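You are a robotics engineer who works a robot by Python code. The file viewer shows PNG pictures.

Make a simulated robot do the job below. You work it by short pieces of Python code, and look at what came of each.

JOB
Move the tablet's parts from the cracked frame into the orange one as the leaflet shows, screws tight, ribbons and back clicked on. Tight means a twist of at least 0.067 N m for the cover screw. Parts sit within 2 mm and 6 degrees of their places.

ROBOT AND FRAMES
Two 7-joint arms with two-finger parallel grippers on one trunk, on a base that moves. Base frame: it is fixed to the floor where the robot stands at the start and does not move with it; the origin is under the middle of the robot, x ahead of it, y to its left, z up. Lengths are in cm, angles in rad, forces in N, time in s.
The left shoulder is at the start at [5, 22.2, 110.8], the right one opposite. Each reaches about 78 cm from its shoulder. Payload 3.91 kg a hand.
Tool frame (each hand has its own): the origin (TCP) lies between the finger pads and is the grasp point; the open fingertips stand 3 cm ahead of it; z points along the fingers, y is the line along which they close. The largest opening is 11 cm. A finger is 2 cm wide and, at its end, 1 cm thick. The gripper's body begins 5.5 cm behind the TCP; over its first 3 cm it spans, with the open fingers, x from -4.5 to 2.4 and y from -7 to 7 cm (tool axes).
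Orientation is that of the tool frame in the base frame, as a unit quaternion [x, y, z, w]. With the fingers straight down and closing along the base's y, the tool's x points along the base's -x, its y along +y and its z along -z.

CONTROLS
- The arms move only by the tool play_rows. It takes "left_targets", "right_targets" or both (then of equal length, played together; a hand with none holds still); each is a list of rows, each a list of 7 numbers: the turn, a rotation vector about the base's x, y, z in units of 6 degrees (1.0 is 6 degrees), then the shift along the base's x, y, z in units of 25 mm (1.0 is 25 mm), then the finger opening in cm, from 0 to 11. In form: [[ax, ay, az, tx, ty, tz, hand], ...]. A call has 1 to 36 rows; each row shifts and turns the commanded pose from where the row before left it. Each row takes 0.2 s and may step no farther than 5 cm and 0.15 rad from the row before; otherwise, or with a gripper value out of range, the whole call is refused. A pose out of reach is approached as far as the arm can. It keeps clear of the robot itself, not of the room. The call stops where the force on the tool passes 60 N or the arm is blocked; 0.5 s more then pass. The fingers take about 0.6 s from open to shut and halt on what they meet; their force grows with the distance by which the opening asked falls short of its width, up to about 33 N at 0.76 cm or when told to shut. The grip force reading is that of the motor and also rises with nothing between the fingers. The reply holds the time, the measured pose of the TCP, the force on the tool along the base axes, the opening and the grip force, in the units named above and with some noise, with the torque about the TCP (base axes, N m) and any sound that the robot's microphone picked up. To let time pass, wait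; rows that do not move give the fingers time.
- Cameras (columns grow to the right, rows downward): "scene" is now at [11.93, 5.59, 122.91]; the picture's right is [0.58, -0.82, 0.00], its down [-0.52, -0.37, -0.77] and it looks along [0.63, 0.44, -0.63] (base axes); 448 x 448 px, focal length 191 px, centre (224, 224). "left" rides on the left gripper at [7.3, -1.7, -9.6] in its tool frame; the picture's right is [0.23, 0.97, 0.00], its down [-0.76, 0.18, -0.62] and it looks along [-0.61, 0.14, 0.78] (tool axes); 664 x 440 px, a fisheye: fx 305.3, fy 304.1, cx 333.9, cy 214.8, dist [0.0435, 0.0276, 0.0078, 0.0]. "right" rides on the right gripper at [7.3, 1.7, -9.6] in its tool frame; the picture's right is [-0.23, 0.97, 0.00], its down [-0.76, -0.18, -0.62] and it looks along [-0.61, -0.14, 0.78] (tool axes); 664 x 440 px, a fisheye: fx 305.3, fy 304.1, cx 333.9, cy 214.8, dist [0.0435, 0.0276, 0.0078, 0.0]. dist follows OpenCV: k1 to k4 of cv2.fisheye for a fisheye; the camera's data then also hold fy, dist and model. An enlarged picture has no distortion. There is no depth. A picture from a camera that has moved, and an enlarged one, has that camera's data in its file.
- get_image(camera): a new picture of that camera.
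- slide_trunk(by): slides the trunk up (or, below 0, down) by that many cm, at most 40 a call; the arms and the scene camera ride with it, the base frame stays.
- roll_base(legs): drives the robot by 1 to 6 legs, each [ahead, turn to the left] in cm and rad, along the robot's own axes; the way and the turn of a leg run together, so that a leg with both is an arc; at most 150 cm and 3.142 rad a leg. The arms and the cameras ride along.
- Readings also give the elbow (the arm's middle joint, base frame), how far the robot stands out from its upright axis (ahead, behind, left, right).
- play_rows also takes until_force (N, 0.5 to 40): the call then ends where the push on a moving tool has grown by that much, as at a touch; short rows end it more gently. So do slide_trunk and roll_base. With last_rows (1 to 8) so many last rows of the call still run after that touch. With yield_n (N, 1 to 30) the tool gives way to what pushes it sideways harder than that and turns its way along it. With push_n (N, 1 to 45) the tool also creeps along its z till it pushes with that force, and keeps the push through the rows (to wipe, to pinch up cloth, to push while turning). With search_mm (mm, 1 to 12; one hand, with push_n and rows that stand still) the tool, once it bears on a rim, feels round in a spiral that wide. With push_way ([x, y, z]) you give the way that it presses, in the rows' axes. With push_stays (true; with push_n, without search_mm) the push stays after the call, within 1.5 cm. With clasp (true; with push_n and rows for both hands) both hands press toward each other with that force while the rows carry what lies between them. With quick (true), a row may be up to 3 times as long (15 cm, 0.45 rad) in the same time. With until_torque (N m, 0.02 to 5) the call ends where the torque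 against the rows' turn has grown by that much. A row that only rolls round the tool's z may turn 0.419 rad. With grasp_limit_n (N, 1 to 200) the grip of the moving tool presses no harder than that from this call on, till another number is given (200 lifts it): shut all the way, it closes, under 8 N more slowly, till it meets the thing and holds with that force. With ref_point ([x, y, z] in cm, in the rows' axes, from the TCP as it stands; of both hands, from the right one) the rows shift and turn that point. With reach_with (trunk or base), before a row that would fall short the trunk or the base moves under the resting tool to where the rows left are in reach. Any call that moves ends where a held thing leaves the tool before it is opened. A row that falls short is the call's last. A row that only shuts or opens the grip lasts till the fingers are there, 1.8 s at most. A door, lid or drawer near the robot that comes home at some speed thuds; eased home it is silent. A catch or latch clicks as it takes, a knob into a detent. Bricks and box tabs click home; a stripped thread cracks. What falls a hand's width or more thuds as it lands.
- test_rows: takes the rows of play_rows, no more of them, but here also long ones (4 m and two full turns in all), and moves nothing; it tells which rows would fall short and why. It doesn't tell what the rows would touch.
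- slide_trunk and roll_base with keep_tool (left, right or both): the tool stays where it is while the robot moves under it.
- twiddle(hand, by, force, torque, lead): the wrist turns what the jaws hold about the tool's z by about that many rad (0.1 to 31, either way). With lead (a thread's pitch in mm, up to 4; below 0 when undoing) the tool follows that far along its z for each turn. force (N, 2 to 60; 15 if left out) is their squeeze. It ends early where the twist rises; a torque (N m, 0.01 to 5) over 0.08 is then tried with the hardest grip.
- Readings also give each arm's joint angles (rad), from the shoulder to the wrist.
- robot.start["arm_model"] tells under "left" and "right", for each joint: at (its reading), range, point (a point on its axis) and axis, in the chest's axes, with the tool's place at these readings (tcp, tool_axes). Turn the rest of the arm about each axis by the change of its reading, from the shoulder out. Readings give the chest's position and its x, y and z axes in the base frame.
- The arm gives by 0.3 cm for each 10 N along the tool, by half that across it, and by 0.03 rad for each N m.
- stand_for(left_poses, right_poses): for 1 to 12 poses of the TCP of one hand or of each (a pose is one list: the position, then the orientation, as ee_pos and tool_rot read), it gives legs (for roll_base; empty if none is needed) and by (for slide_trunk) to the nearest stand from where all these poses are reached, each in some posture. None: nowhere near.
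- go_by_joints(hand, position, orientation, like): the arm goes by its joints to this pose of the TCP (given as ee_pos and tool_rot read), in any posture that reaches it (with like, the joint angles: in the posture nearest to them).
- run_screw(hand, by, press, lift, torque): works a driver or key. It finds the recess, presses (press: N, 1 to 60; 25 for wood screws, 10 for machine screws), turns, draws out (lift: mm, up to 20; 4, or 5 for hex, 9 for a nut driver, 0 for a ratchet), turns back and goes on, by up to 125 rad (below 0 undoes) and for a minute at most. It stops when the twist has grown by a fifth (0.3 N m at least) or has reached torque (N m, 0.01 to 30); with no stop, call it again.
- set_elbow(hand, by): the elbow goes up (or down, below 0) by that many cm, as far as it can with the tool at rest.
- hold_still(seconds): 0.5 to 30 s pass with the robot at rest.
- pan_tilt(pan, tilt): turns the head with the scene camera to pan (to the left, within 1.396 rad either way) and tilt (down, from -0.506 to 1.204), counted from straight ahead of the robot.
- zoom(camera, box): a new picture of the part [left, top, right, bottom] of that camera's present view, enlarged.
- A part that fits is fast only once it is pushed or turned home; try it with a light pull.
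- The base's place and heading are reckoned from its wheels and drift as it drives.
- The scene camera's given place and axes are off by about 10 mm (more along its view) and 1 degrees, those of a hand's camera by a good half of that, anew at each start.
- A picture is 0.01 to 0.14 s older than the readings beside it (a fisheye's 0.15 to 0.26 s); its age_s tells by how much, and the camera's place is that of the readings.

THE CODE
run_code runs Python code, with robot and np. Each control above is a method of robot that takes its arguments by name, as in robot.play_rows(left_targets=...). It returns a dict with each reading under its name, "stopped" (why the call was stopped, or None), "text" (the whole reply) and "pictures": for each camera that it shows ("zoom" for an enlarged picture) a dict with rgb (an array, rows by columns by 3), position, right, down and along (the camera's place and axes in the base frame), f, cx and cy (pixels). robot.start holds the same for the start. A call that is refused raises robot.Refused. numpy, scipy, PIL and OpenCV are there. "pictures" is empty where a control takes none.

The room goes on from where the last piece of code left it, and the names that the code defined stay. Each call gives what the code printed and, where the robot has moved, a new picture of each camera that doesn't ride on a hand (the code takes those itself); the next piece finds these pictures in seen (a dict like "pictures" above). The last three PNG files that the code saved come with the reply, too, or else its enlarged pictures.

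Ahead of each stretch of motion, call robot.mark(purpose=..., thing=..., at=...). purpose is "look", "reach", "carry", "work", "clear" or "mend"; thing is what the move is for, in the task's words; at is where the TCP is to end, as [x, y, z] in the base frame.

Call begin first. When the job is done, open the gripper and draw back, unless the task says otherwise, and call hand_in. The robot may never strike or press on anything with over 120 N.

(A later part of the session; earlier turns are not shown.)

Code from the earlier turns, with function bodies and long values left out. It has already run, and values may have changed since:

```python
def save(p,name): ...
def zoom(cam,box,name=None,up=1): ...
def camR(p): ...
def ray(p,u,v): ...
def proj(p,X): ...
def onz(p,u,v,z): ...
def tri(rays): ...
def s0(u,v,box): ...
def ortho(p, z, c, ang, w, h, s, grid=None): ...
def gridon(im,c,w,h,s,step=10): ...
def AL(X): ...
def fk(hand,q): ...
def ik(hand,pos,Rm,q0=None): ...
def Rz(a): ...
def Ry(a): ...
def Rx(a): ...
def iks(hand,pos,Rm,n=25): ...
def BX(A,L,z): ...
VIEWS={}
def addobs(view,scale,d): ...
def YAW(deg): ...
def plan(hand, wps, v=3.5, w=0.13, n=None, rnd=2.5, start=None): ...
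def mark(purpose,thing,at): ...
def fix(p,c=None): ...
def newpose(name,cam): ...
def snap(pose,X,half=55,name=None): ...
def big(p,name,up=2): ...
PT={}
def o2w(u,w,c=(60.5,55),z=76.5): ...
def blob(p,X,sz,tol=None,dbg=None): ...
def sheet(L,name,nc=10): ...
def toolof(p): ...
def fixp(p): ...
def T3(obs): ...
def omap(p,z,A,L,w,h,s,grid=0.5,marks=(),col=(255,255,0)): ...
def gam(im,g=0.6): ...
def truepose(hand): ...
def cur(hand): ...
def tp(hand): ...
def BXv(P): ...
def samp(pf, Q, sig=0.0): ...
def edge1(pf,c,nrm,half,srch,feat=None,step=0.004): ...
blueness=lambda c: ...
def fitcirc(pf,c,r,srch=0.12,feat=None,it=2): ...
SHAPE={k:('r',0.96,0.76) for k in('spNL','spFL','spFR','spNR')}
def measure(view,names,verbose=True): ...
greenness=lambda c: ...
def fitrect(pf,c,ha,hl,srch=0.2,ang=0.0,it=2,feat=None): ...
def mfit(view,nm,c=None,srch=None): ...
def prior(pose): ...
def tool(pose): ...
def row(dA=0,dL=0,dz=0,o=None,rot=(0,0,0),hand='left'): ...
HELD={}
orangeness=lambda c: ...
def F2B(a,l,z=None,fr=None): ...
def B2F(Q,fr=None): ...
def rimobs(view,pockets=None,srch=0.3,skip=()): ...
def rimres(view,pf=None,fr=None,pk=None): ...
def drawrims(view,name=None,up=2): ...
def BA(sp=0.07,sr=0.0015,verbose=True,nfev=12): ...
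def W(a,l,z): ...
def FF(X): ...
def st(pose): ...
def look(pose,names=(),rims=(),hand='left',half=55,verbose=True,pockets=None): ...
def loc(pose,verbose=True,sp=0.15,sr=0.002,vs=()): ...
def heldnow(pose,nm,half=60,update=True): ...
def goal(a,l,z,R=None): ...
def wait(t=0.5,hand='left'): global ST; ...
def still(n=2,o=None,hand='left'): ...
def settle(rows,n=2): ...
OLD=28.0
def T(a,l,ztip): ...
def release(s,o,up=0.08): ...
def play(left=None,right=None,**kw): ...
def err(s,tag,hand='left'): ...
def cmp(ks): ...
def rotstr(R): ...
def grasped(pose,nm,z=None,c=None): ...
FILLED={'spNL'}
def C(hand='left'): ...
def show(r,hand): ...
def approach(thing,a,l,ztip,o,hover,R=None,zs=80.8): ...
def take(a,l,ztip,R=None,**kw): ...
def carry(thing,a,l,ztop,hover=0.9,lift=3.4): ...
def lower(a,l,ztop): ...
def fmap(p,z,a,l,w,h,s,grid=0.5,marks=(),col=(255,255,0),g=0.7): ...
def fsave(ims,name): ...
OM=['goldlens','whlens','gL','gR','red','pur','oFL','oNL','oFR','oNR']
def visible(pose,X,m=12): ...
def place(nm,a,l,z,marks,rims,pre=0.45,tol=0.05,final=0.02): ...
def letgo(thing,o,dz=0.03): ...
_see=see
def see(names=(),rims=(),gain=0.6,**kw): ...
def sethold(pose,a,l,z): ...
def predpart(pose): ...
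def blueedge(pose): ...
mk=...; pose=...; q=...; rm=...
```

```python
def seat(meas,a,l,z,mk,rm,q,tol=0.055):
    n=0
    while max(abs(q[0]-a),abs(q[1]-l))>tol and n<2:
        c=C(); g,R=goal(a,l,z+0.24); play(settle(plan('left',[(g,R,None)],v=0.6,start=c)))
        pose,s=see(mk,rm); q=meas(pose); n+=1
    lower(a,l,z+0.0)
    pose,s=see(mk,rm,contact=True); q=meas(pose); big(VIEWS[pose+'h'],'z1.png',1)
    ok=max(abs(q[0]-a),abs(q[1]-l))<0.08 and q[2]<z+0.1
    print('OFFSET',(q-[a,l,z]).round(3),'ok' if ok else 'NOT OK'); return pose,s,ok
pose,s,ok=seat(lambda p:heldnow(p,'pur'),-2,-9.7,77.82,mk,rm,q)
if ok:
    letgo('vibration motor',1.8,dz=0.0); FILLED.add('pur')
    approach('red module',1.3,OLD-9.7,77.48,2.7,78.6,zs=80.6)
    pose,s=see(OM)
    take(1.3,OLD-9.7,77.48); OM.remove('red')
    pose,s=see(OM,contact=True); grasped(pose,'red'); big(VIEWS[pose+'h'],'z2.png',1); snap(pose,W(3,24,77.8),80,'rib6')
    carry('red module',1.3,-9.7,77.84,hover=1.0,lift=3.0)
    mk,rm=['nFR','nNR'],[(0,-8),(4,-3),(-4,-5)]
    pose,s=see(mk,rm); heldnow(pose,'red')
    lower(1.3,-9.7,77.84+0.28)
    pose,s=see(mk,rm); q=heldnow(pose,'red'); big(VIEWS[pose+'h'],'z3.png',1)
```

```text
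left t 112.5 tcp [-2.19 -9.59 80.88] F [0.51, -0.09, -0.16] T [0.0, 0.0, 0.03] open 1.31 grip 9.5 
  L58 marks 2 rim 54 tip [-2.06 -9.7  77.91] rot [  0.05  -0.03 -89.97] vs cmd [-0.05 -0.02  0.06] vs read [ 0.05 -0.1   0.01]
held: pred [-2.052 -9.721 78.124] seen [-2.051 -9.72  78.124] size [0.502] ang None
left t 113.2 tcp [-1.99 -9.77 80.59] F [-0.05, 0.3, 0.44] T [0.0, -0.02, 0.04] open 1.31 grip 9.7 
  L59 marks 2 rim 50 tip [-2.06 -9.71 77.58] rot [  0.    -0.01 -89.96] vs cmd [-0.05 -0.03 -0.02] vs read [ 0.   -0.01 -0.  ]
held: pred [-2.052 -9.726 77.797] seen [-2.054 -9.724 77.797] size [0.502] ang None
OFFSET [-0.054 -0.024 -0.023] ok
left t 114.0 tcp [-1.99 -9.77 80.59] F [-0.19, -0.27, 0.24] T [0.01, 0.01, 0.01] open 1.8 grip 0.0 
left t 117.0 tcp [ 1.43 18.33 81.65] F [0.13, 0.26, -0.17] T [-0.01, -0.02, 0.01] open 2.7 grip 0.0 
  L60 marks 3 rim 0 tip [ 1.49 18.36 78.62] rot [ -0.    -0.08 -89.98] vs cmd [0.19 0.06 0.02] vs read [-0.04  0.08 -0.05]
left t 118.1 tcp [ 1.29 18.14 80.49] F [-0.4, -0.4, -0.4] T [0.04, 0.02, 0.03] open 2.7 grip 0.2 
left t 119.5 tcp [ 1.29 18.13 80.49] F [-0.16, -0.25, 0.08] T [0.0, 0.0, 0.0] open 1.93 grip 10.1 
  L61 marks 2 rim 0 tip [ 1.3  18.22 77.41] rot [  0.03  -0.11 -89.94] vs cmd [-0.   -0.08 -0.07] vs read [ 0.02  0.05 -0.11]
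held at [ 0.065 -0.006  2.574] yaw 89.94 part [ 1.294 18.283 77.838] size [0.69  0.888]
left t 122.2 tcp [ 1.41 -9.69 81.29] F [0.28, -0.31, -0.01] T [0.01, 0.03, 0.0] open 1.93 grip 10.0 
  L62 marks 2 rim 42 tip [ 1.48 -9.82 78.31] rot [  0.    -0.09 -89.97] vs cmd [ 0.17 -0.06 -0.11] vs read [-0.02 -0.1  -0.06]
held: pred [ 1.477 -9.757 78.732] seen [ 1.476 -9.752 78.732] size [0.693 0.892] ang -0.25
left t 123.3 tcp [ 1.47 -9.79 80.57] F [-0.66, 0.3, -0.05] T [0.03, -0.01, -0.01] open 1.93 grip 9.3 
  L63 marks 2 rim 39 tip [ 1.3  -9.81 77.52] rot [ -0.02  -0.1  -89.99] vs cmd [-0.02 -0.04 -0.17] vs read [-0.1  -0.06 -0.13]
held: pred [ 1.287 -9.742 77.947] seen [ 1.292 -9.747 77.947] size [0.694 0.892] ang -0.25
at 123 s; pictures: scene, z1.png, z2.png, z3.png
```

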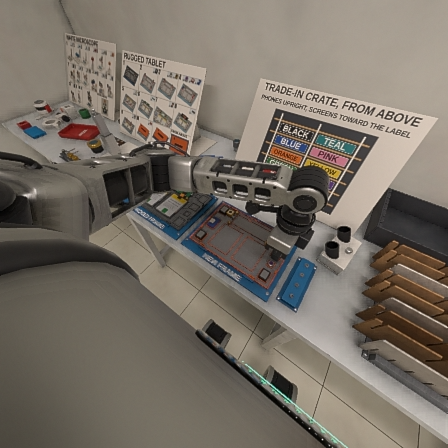

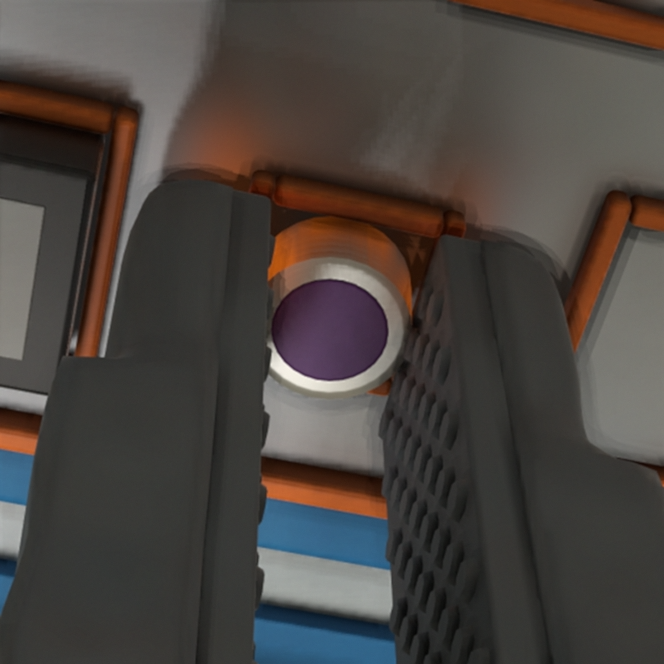

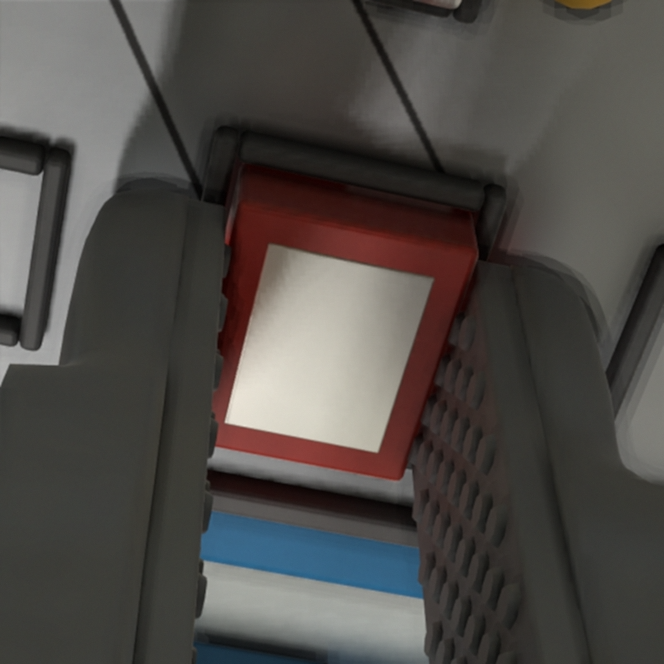

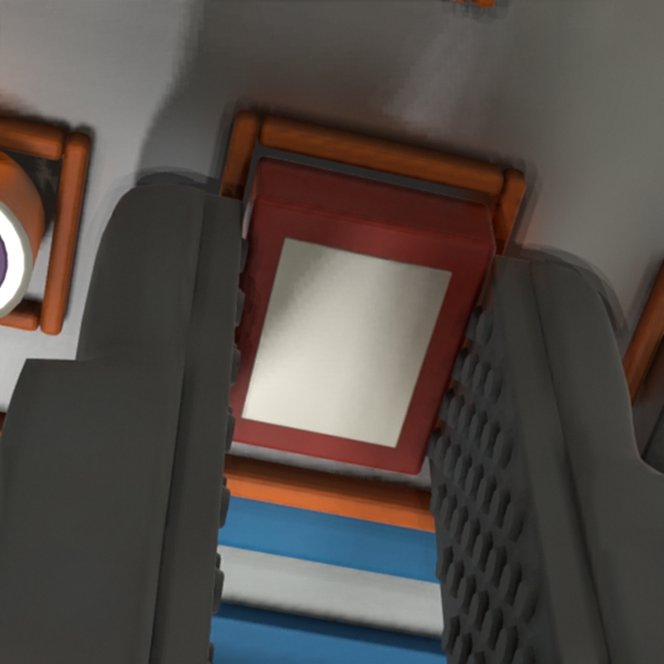

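```python
pose,s,ok=seat(lambda p:heldnow(p,'red'),1.3,-9.7,77.84,mk,rm,q)
for v in('rib1','rib2','rib5','rib6','rib3','rib4','board0'): print(v,FF(fixp(VIEWS[v])['position']))
fsave([fmap(v,77.95,2.4,24.2,3.6,5.5,105) for v in('rib2','rib5','rib6','board0')],'z2.png')
fsave([fmap(v,77.95,2.4,31.8,3.6,5.5,105) for v in('rib3','rib4','board0')],'z3.png')
big(VIEWS['rib5'],'z1.png',1.5)
```

```text
left t 124.0 tcp [ 1.25 -9.68 80.52] F [0.71, -0.3, 0.13] T [-0.01, -0.02, -0.03] open 1.93 grip 9.6 
  L64 marks 2 rim 35 tip [ 1.26 -9.73 77.41] rot [ -0.09  -0.13 -89.57] vs cmd [-0.05  0.04 -0.  ] vs read [-0.03 -0.03 -0.05]
held: pred [ 1.26  -9.663 77.837] seen [ 1.255 -9.661 77.837] size [0.693 0.892] ang 0.08
OFFSET [-0.045  0.039 -0.003] ok
rib1 [ 3.727 27.621 90.93 ]
rib2 [ 3.566 27.613 89.749]
rib5 [-3.905 25.539 90.493]
rib6 [-0.542 25.287 89.507]
rib3 [ 3.628 42.554 91.211]
rib4 [ 3.65  42.553 89.889]
board0 [11.37  32.992 88.433]
at 124 s; pictures: scene, z2.png, z3.png, z1.png
```

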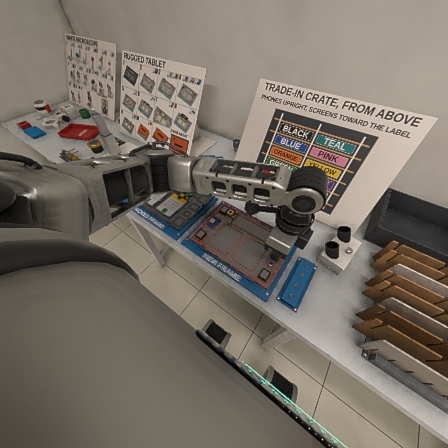

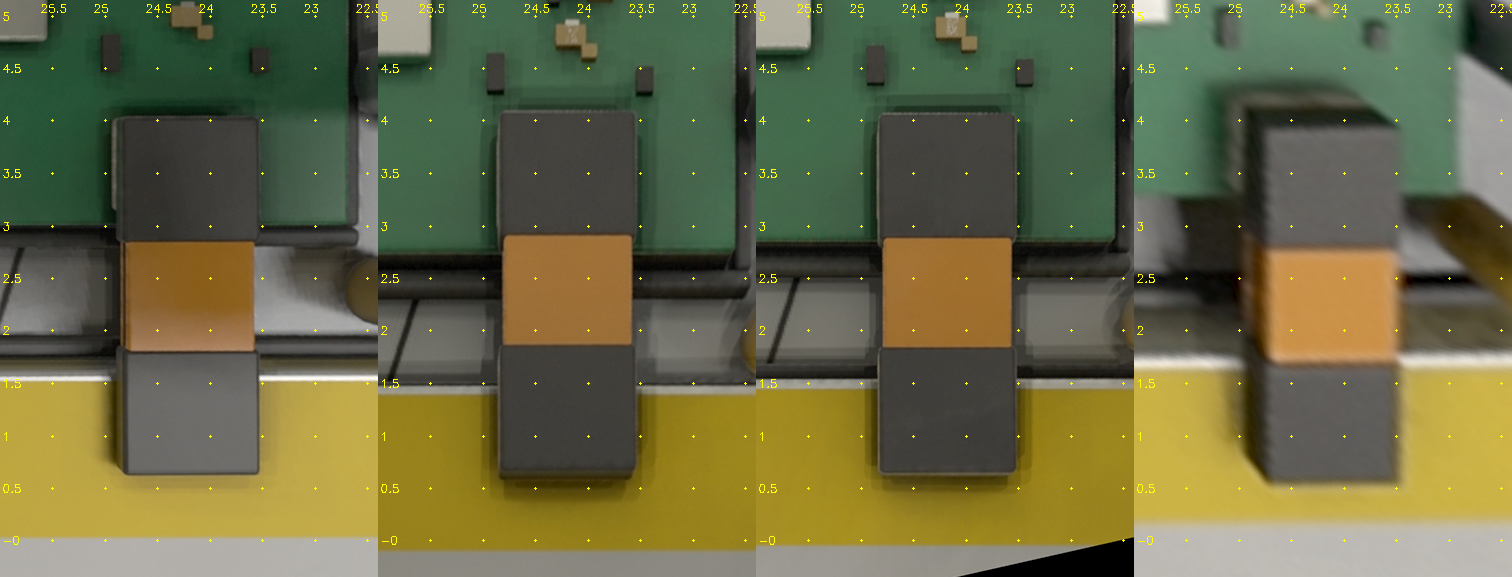

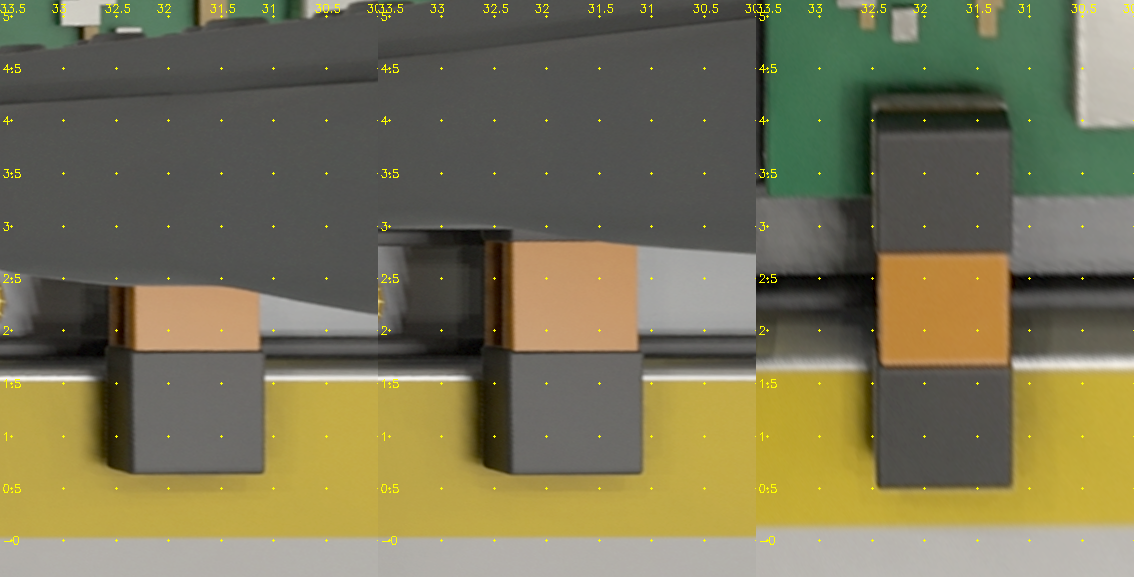

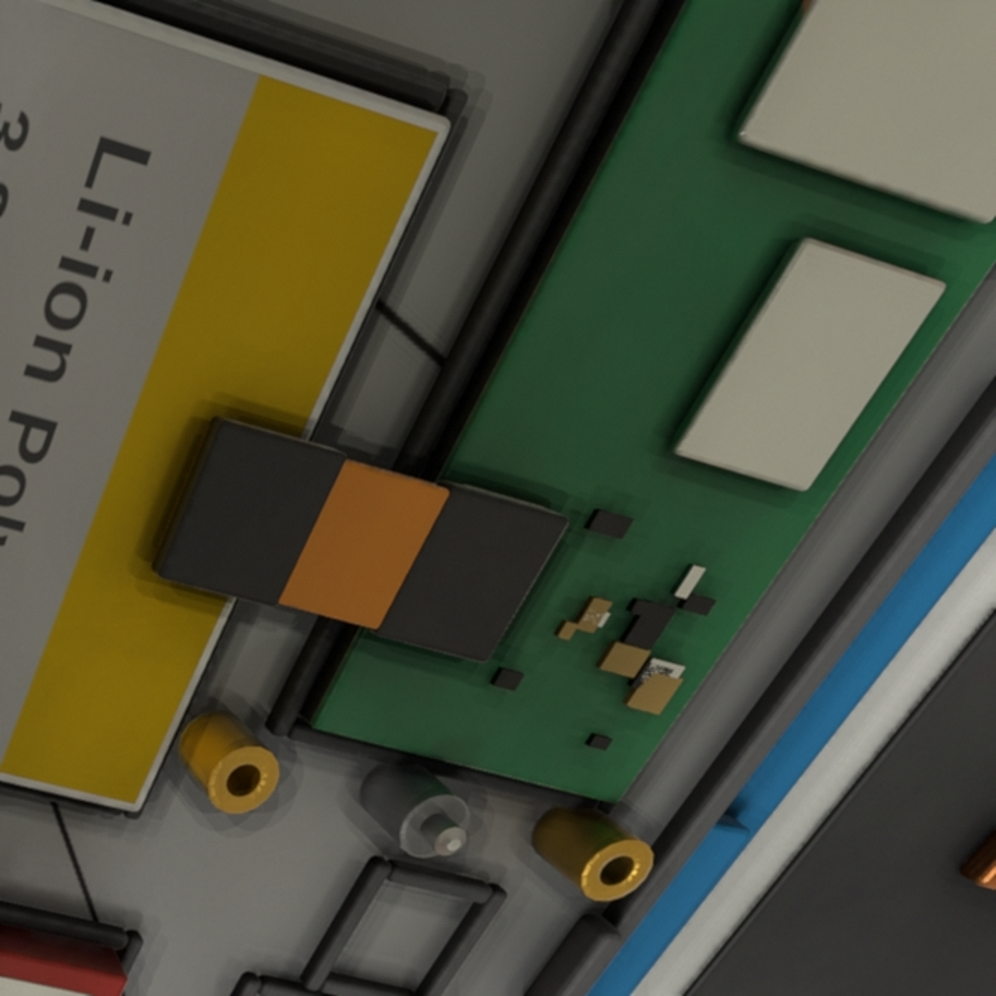

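```python
letgo('red module',2.45,dz=0.0); FILLED.add('red')
FEAT={'gL':greenness,'gR':greenness}
def mfit(view,nm,c=None,srch=None):
    pf=fixp(VIEWS[view]); c=AL(PT[nm]) if c is None else c; s=SHAPE[nm]
    return fitrect(pf,c,s[1],s[2],srch or 0.22,feat=FEAT.get(nm)) if s[0]=='r' else fitcirc(pf,c,s[1],srch or (0.18 if s[0]=='d' else 0.11),blueness if s[0]=='d' else FEAT.get(nm))
orange2=lambda c:255*(c[...,0]-c[...,1])/(c.sum(-1)+15)
for nm,l in(('ribR',24.2),('ribL',31.8)): PT[nm]=W(2.35,l,78.055); SHAPE[nm]=('r',0.53,0.62); FEAT[nm]=orange2
for v,nm in[('rib1','ribR'),('rib2','ribR'),('rib5','ribR'),('rib6','ribR'),('board0','ribL'),('board0','ribR')]:
    f=mfit(v,nm); print(v,None if f is None else (FF(BXv(f[0])).round(3),np.round(f[1:],3)))
approach('right ribbon',2.35,24.2,77.92,4.1,78.9,zs=80.6)
OM=['gL','gR','oFL','oNL','oFR','oNR']
pose,s=see(OM+['ribR','ribL'])
take(2.35,24.2,77.93,grasp_limit_n=15)
pose,s=see(OM+['ribL'],contact=True); grasped(pose,'ribR'); snap(pose,PT['ribR'],90,'rbA'); big(VIEWS['rbA'],'z1.png',1.3)
mark('carry','right ribbon',T(12.3,10,76.1))
play(settle([row(dz=0.15),row(dz=0.2)]))
pose,s=see(['oFL','oNL','oFR','oNR','gL'],contact=True); heldnow(pose,'ribR'); snap(pose,PT['ribR'],90,'rbB'); big(VIEWS['rbB'],'z2.png',1.3)
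```

```text
left t 124.8 tcp [ 1.24 -9.68 80.51] F [0.16, -0.09, 0.12] T [0.03, 0.03, -0.02] open 2.42 grip 0.0 
rib1 (array([ 2.339, 24.246, 78.055]), array([0.535, 0.629, 0.007]))
rib2 (array([ 2.338, 24.245, 78.055]), array([0.533, 0.622, 0.007]))
rib5 (array([ 2.34 , 24.211, 78.055]), array([0.536, 0.626, 0.004]))
rib6 (array([ 2.339, 24.192, 78.055]), array([0.532, 0.621, 0.004]))
board0 (array([ 2.294, 31.832, 78.055]), array([0.552, 0.654, 0.015]))
board0 (array([ 2.322, 24.234, 78.055]), array([0.575, 0.726, 0.003]))
left t 128.2 tcp [ 2.22 24.25 81.85] F [-0.03, -0.26, 0.05] T [-0.03, 0.02, 0.0] open 4.05 grip 0.1 
  L65 marks 3 rim 0 tip [ 2.27 24.32 78.81] rot [  0.06  -0.32 -89.77] vs cmd [-0.1   0.12 -0.09] vs read [ 0.02 -0.02 -0.05]
left t 129.1 tcp [ 2.25 24.21 81.17] F [-0.5, 0.2, -0.1] T [0.04, 0.01, 0.02] open 4.05 grip 0.0 
left t 130.1 tcp [ 2.37 24.21 81.01] F [0.15, -0.13, -0.24] T [-0.01, 0.0, -0.01] open 3.34 grip 13.0 
  L66 marks 2 rim 0 tip [ 2.31 24.25 78.06] rot [ -0.14   0.17 -89.63] vs cmd [-0.03  0.06  0.13] vs read [-0.04  0.01  0.03]
held at [-0.031  0.002  3.008] yaw 90.0 part [ 2.315 24.222 78.055] size [0.529 0.626]
left t 131.0 tcp [ 2.34 24.09 81.41] F [-0.42, 0.23, 0.07] T [0.01, 0.0, 0.03] open 3.34 grip 12.6 
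  L67 marks 1 rim 0 tip [ 2.38 24.16 78.43] rot [ -0.22   0.08 -89.56] vs cmd [ 0.03 -0.03  0.15] vs read [ 0.02 -0.   -0.01]
held: pred [ 2.382 24.125 78.423] seen [ 2.382 24.119 78.423] size [0.529 0.63 ] ang 0.27
at 131 s; pictures: scene, z1.png, z2.png
```

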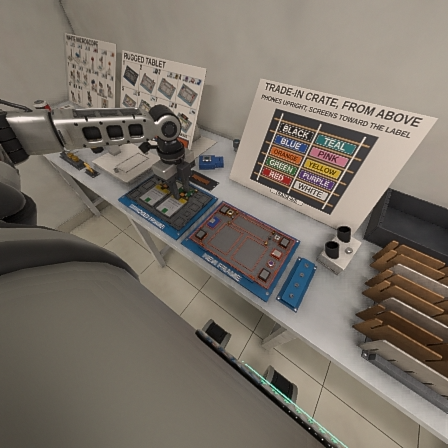

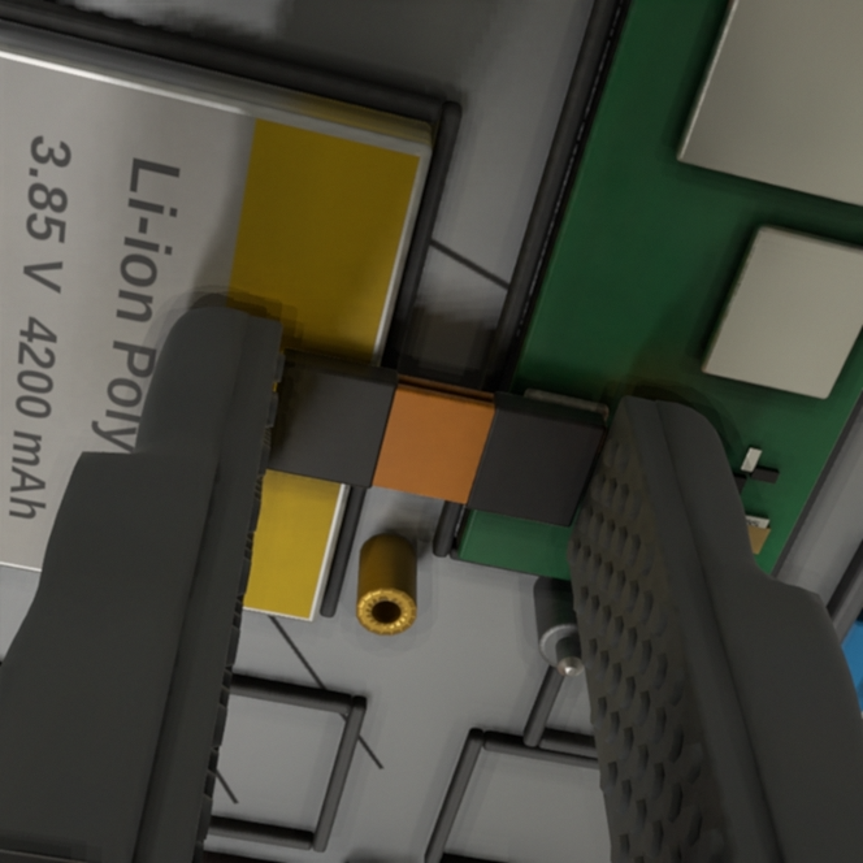

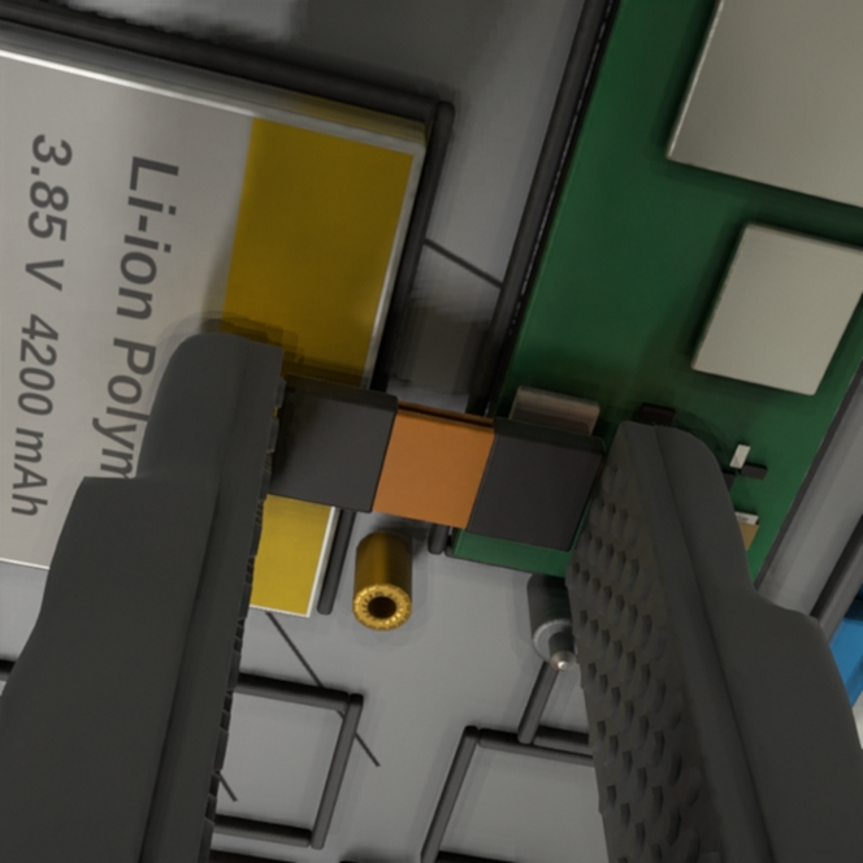

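```python
c=C(); g,R=goal(12.3,10,76.17+0.5)
play(settle(plan('left',[(c[0]+[0,0,2.0],None,None),(g+[0,0,3.2],R,None),(g,R,None)],v=2.5,start=c,rnd=1.5)))
pose,s=see(['nFL','oFR','nFR'],[(3,3),(4,-3),(0,3)]); q=heldnow(pose,'ribR')
lower(12.3,10,76.17)
pose,s=see(['nFL','oFR','nFR'],[(3,3),(4,-3),(0,3)],contact=True); q=heldnow(pose,'ribR'); big(VIEWS[pose+'h'],'z1.png',1)
newpose('S6','scene'); big(snap('S6',W(12.3,10,76.5),37),'z2.png',2)
```

```text
left t 133.7 tcp [12.38  9.94 79.62] F [0.54, 0.0, -0.54] T [-0.01, 0.01, 0.02] open 3.34 grip 12.4 
  L68 marks 2 rim 50 tip [12.37  9.97 76.64] rot [ -0.27   0.03 -89.54] vs cmd [ 0.08 -0.05 -0.04] vs read [ 0.02  0.02 -0.04]
held: pred [12.376  9.932 76.635] seen [12.372  9.989 76.635] size [0.528 0.671] ang 0.43
left t 134.6 tcp [12.25  9.97 79.36] F [-0.15, -0.02, -0.15] T [0.0, 0.0, 0.03] open 3.34 grip 12.3 
  L69 marks 2 rim 37 tip [12.18 10.   76.26] rot [  0.06   0.41 -90.04] vs cmd [-0.1   0.02  0.08] vs read [-0.04 -0.01 -0.13]
held: pred [12.179 10.026 76.248] seen [12.182 10.    76.248] size [0.528 0.647] ang 0.1
at 135 s; pictures: scene, z1.png, z2.png
```

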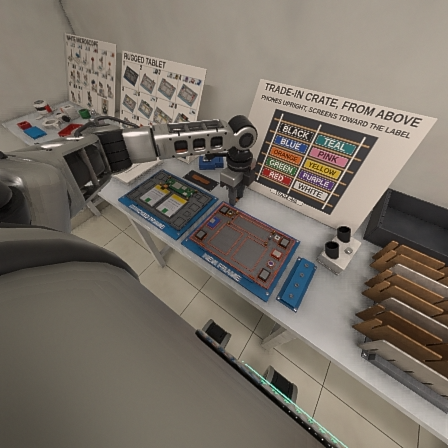

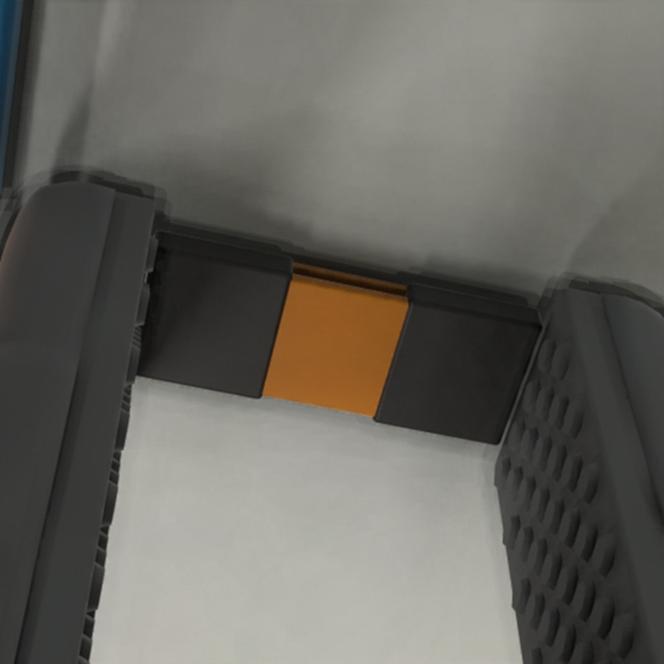

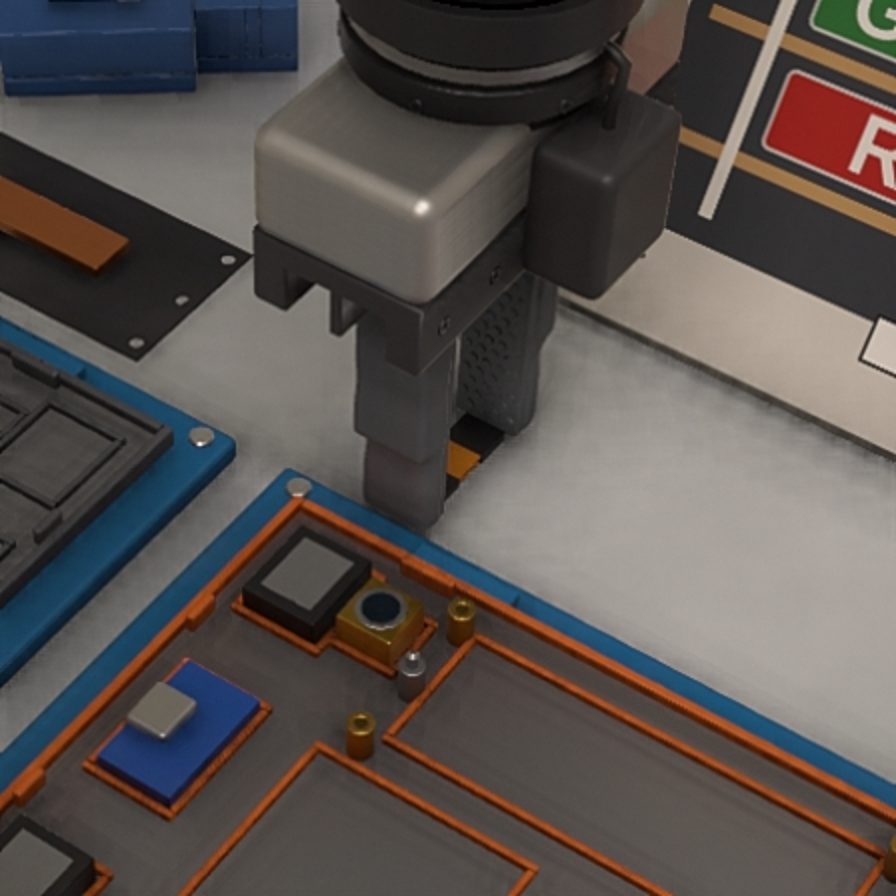

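```python
play([row(0.35,0,0.0),row(0,0,-0.09),row()])
letgo('right ribbon',3.9,dz=0.0); PT['ribR']=W(12.55,10,76.17)
approach('left ribbon',2.35,31.8,77.9,4.1,78.9,zs=79.8)
PT['ribL']=W(2.34,31.8,78.055)
pose,s=see(OM+['ribL']); snap(pose,W(3.5,24.2,77.7),60,'sockR')
take(2.35,31.8,77.9)
pose,s=see(OM,contact=True); grasped(pose,'ribL'); big(VIEWS[pose+'h'],'z1.png',1); big(VIEWS['sockR'],'z2.png',1.3)
c=C(); g,R=goal(12.6,14.5,76.17+0.5); mark('carry','left ribbon',g-[0,0,.5])
play(settle(plan('left',[(c[0]+[0,0,2.2],None,None),(g+[0,0,3.2],R,None),(g,R,None)],v=2.5,start=c,rnd=1.5)))
pose,s=see(['nFL','oFR','nFR'],[(3,3),(4,-3),(0,3)]); q=heldnow(pose,'ribL')
lower(12.6,14.5,76.15)
pose,s=see(['nFL','oFR','nFR'],[(3,3),(4,-3),(0,3)],contact=True); q=heldnow(pose,'ribL'); big(snap(pose,W(12.6,13,76.2),90),'z3.png',1)
```

```text
left t 135.3 tcp [12.7   9.96 79.23] F [0.1, 0.3, -0.5] T [-0.03, 0.01, -0.01] open 3.34 grip 12.8 
left t 136.3 tcp [12.67 10.02 79.22] F [0.19, 0.26, 0.02] T [0.01, -0.01, -0.04] open 3.9 grip 0.0 
left t 138.9 tcp [ 2.09 31.75 82.09] F [-0.29, 0.09, 0.0] T [0.02, 0.02, -0.02] open 4.02 grip 0.1 
  L70 marks 4 rim 0 tip [ 2.17 31.67 79.05] rot [  0.1    0.13 -90.18] vs cmd [-0.17 -0.13  0.15] vs read [-0.02 -0.07 -0.05]
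left t 139.5 tcp [ 2.11 31.74 82.09] F [-0.02, -0.13, 0.18] T [0.01, 0.01, -0.01] open 4.02 grip 0.0 
  L71 marks 4 rim 0 tip [ 2.18 31.71 79.05] rot [  0.16   0.11 -90.15] vs cmd [-0.16 -0.1   0.15] vs read [-0.04 -0.03 -0.05]
left t 140.5 tcp [ 2.35 31.91 80.93] F [0.3, -0.3, -1.4] T [0.0, -0.03, 0.01] open 4.02 grip 0.1 
left t 141.7 tcp [ 2.35 31.89 80.93] F [0.06, -0.11, -0.31] T [0.01, 0.0, 0.01] open 3.33 grip 13.2 
  L72 marks 3 rim 0 tip [ 2.41 31.82 77.97] rot [  0.1    0.21 -89.64] vs cmd [0.07 0.01 0.07] vs read [ 0.07 -0.03  0.02]
held at [-0.01  -0.002  2.919] yaw 90.21 part [ 2.408 31.81  78.055] size [0.529 0.627]
left t 144.6 tcp [12.69 14.51 79.63] F [0.12, -0.03, -0.04] T [0.01, -0.04, 0.0] open 3.33 grip 13.4 
  L73 marks 1 rim 13 tip [12.54 14.49 76.62] rot [  0.04   0.07 -89.97] vs cmd [-0.06 -0.02  0.03] vs read [-0.1  -0.03 -0.04]
held: pred [12.538 14.483 76.696] seen [12.536 14.532 76.696] size [0.528 0.669] ang 0.26
left t 145.5 tcp [12.49 14.48 79.12] F [0.05, -0.49, 1.12] T [0.0, -0.01, -0.03] open 3.33 grip 12.8 
  L74 marks 1 rim 4 tip [12.5  14.44 76.12] rot [  0.09   0.07 -89.98] vs cmd [-0.1  -0.02  0.05] vs read [-0.02 -0.09  0.03]
held: pred [12.492 14.48  76.203] seen [12.489 14.484 76.203] size [0.527 0.671] ang 0.24
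at 146 s; pictures: scene, z1.png, z2.png, z3.png
```

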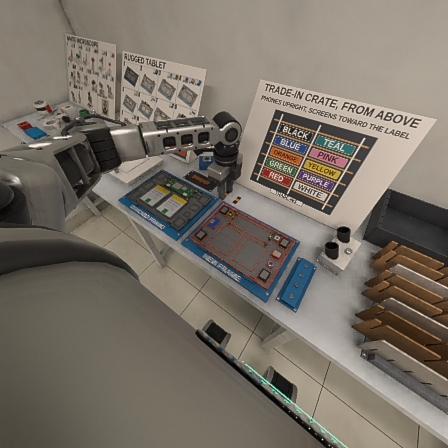

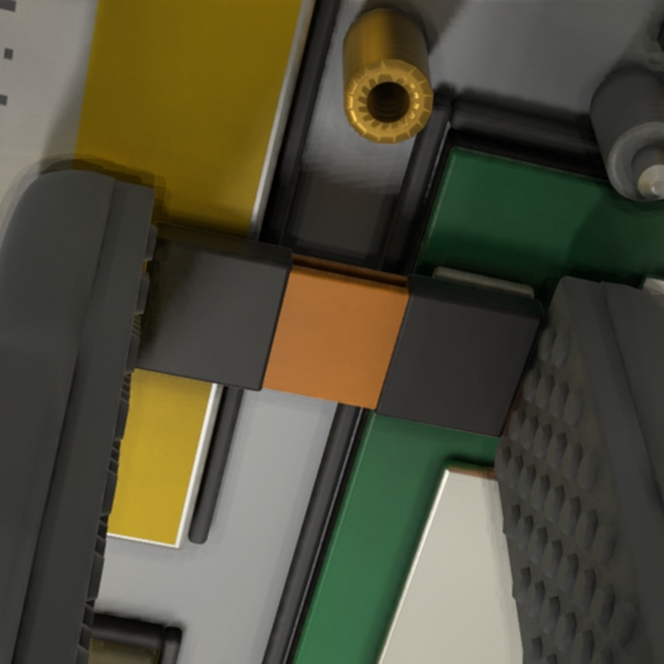

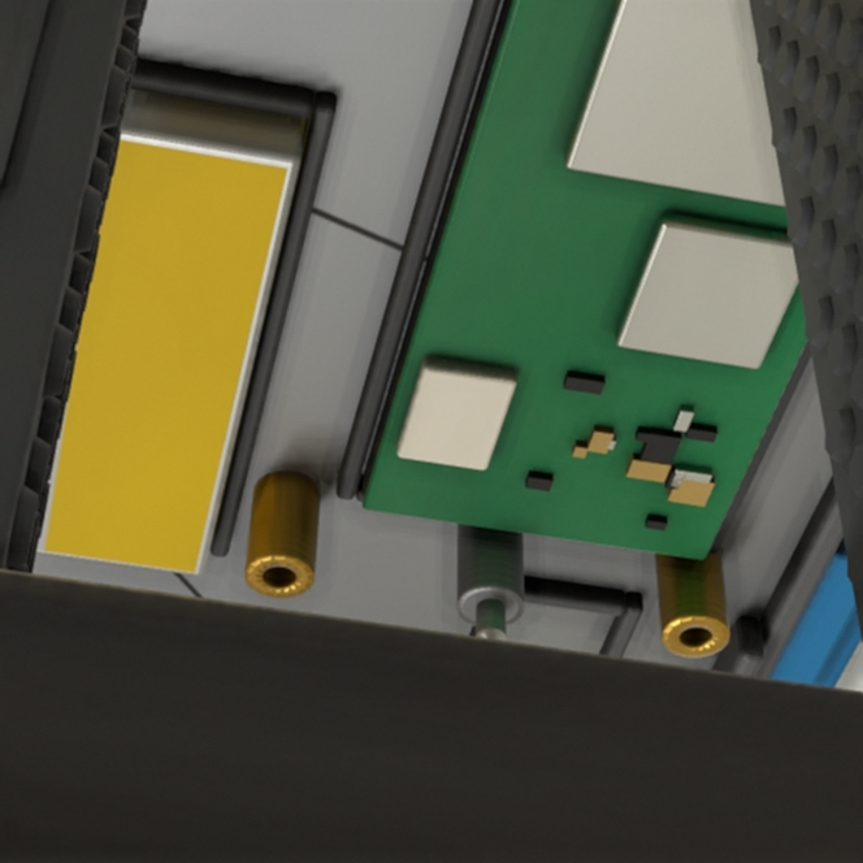

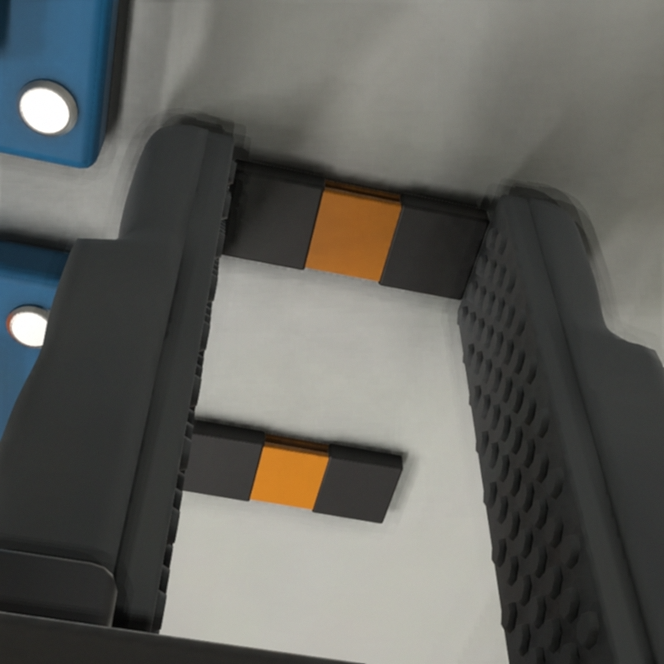

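```python
letgo('left ribbon',3.9,dz=0.0); PT['ribL']=W(12.5,14.45,76.17)
print(FF(PT['gL']),FF(PT['gR']))
approach('right battery',-2.37,24.2,77.47,8.3,78.7,zs=80.0)
pose,s=see(OM,[(0,4),(4,3)])
take(-2.35,24.2,77.47,grasp_limit_n=12)
OM.remove('gR')
pose,s=see(OM,[(0,4),(4,3)],contact=True); grasped(pose,'gR'); big(snap(pose,W(-2.3,24.2,77.7),130),'z1.png',1.3)
carry('right battery',-5.263,-3.8,77.74,hover=1.3,lift=3.2)
mk,rm=['nFR','nNR','nNL','nFL'],[(-2,3),(4,1),(4,-4)]
pose,s=see(mk,rm); q=heldnow(pose,'gR'); big(snap(pose,W(-2.3,-3.8,78.5),130),'z2.png',1.3)
```

```text
left t 146.9 tcp [12.49 14.5  79.07] F [0.43, -0.09, 0.55] T [-0.02, -0.02, 0.01] open 3.87 grip 0.0 
[-5.264 31.806 77.74 ] [-5.263 24.205 77.738]
left t 149.2 tcp [-2.29 24.25 81.62] F [0.38, -0.1, -0.14] T [0.01, 0.0, 0.0] open 8.25 grip 0.0 
  L75 marks 1 rim 0 tip [-2.3  24.23 78.61] rot [  0.2    0.02 -90.  ] vs cmd [ 0.07  0.02 -0.09] vs read [-0.02 -0.09  0.05]
left t 150.4 tcp [-2.45 24.1  80.41] F [0.0, -0.3, -0.6] T [0.03, 0.0, -0.02] open 8.25 grip 0.0 
left t 151.5 tcp [-2.43 24.11 80.4 ] F [0.03, 0.1, -0.08] T [0.0, 0.0, 0.02] open 7.75 grip 9.3 
  L76 marks 0 rim 0 tip [-2.38 24.09 77.44] rot [  0.25   0.06 -89.98] vs cmd [-0.03 -0.12 -0.03] vs read [0. 0. 0.]
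held at [ 0.07  -2.963  2.705] yaw 90.11 part [-5.347 24.165 77.738] size [0.833 0.782]
left t 154.2 tcp [-2.5  -3.85 81.71] F [0.16, -0.38, -0.86] T [0.01, 0.0, -0.01] open 7.75 grip 9.3 
  L77 marks 0 rim 59 tip [-2.55 -3.78 78.77] rot [ -0.08   0.21 -90.01] vs cmd [-0.24  0.1   0.03] vs read [-0.03  0.06  0.04]
left t 154.8 tcp [-2.51 -3.83 81.69] F [-0.32, -0.2, -0.58] T [0.02, 0.03, 0.03] open 7.75 grip 9.3 
  L78 marks 0 rim 59 tip [-2.54 -3.8  78.74] rot [ -0.26   0.24 -89.98] vs cmd [-0.23  0.09 -0.01] vs read [-0.01  0.04  0.01]
held: pred [-5.506 -3.719 79.046] seen [-5.509 -3.716 79.046] size [0.832 0.785] ang 0.02
at 155 s; pictures: scene, z1.png, z2.png
```

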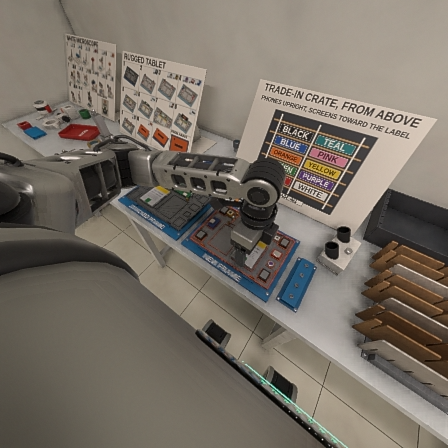

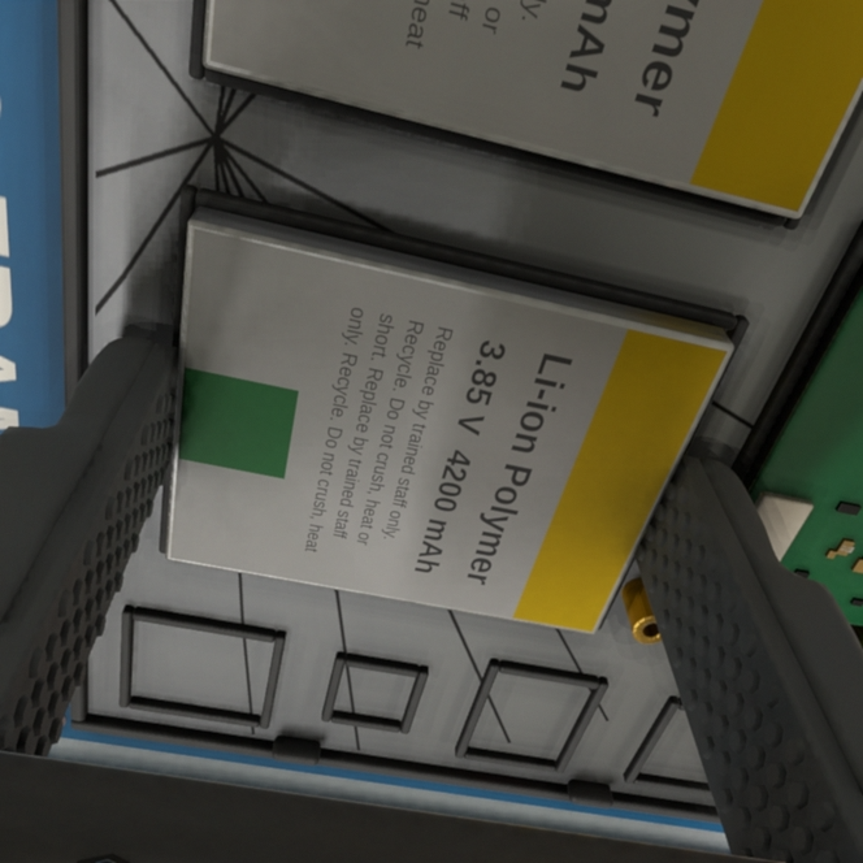

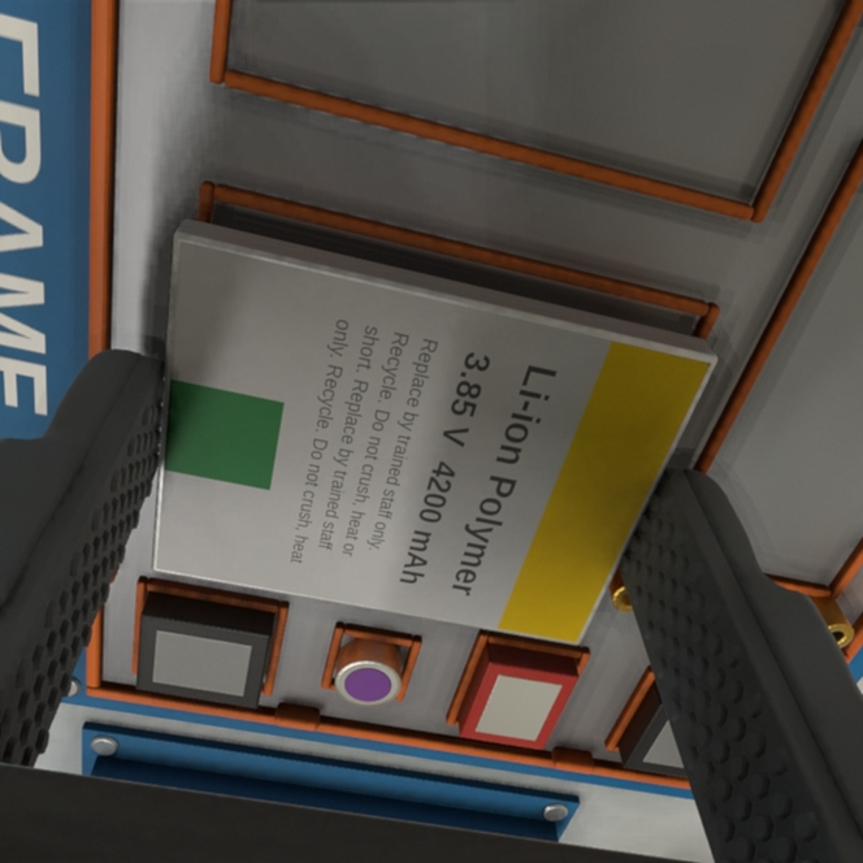

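```python
lower(-5.263,-3.8,77.74+0.36)
pose,s=see(mk,rm); q=heldnow(pose,'gR')
pose,s,ok=seat(lambda p:heldnow(p,'gR'),-5.263,-3.8,77.74,mk,rm,q)
big(snap(pose,W(-2.3,-3.8,77.7),130),'z2.png',1.3)
```

```text
left t 156.2 tcp [-2.35 -3.96 80.94] F [-0.03, -0.27, -0.81] T [0.0, -0.01, 0.05] open 7.75 grip 9.9 
  L79 marks 0 rim 49 tip [-2.32 -3.92 77.83] rot [  0.01  -0.24 -89.98] vs cmd [-0.04 -0.04  0.02] vs read [-0.02 -0.04 -0.03]
held: pred [-5.291 -3.844 78.108] seen [-5.287 -3.847 78.108] size [0.832 0.783] ang -0.08
left t 157.2 tcp [-2.24 -3.99 80.52] F [-0.77, -0.1, 0.99] T [0.03, 0.1, 0.03] open 7.75 grip 9.8 
  L80 marks 0 rim 34 tip [-2.23 -3.86 77.5 ] rot [  0.19  -0.29 -89.86] vs cmd [0.06 0.01 0.05] vs read [-0.09  0.03 -0.02]
held: pred [-5.194 -3.786 77.779] seen [-5.194 -3.787 77.779] size [0.832 0.782] ang 0.02
OFFSET [0.069 0.013 0.039] ok
at 157 s; pictures: scene, z1.png, z2.png
```

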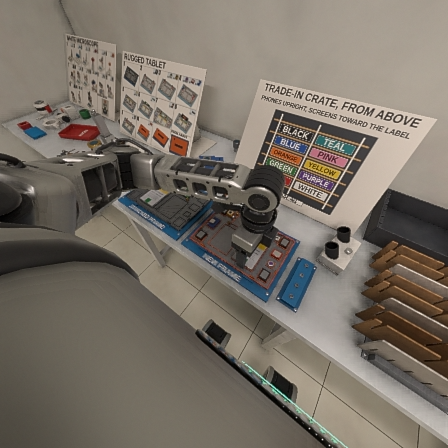

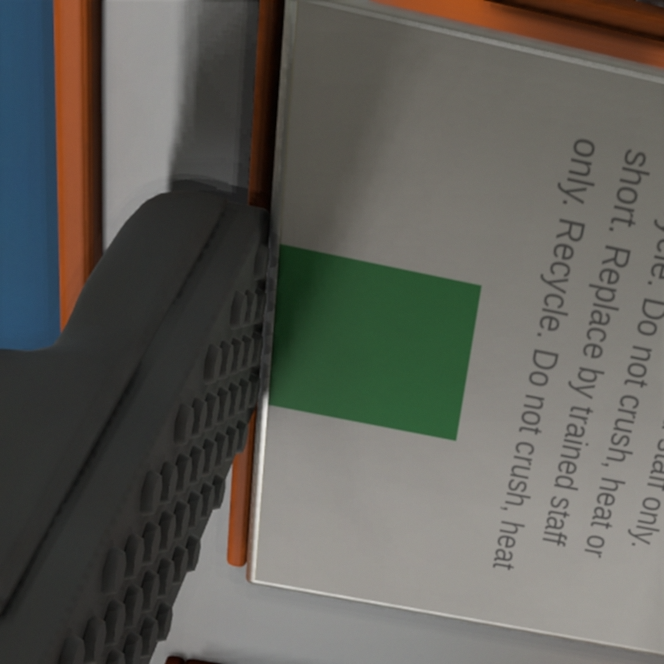

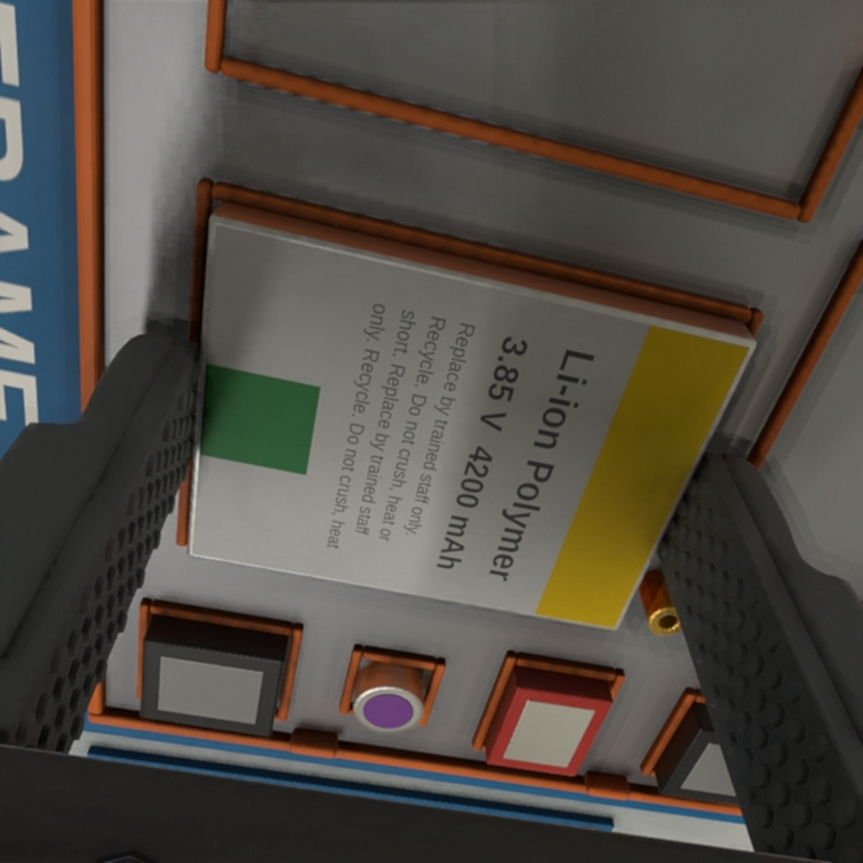

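```python
play(settle([row(-0.08,0,0.0),row(0,0,-0.06)]))
pose,s=see(mk,rm,contact=True); q=heldnow(pose,'gR'); big(snap(pose,W(0,-3.8,77.7),70),'z2.png',1.3)
```

```text
left t 158.0 tcp [-2.22 -3.99 80.51] F [-0.84, -0.13, 1.44] T [0.01, 0.11, 0.02] open 7.75 grip 9.4 
  L81 marks 0 rim 34 tip [-2.25 -3.85 77.45] rot [  0.05  -0.12 -89.91] vs cmd [0.12 0.02 0.06] vs read [-0.08  0.01 -0.06]
held: pred [-5.218 -3.775 77.738] seen [-5.217 -3.776 77.738] size [0.832 0.782] ang 0.03
at 158 s; pictures: scene, z2.png
```

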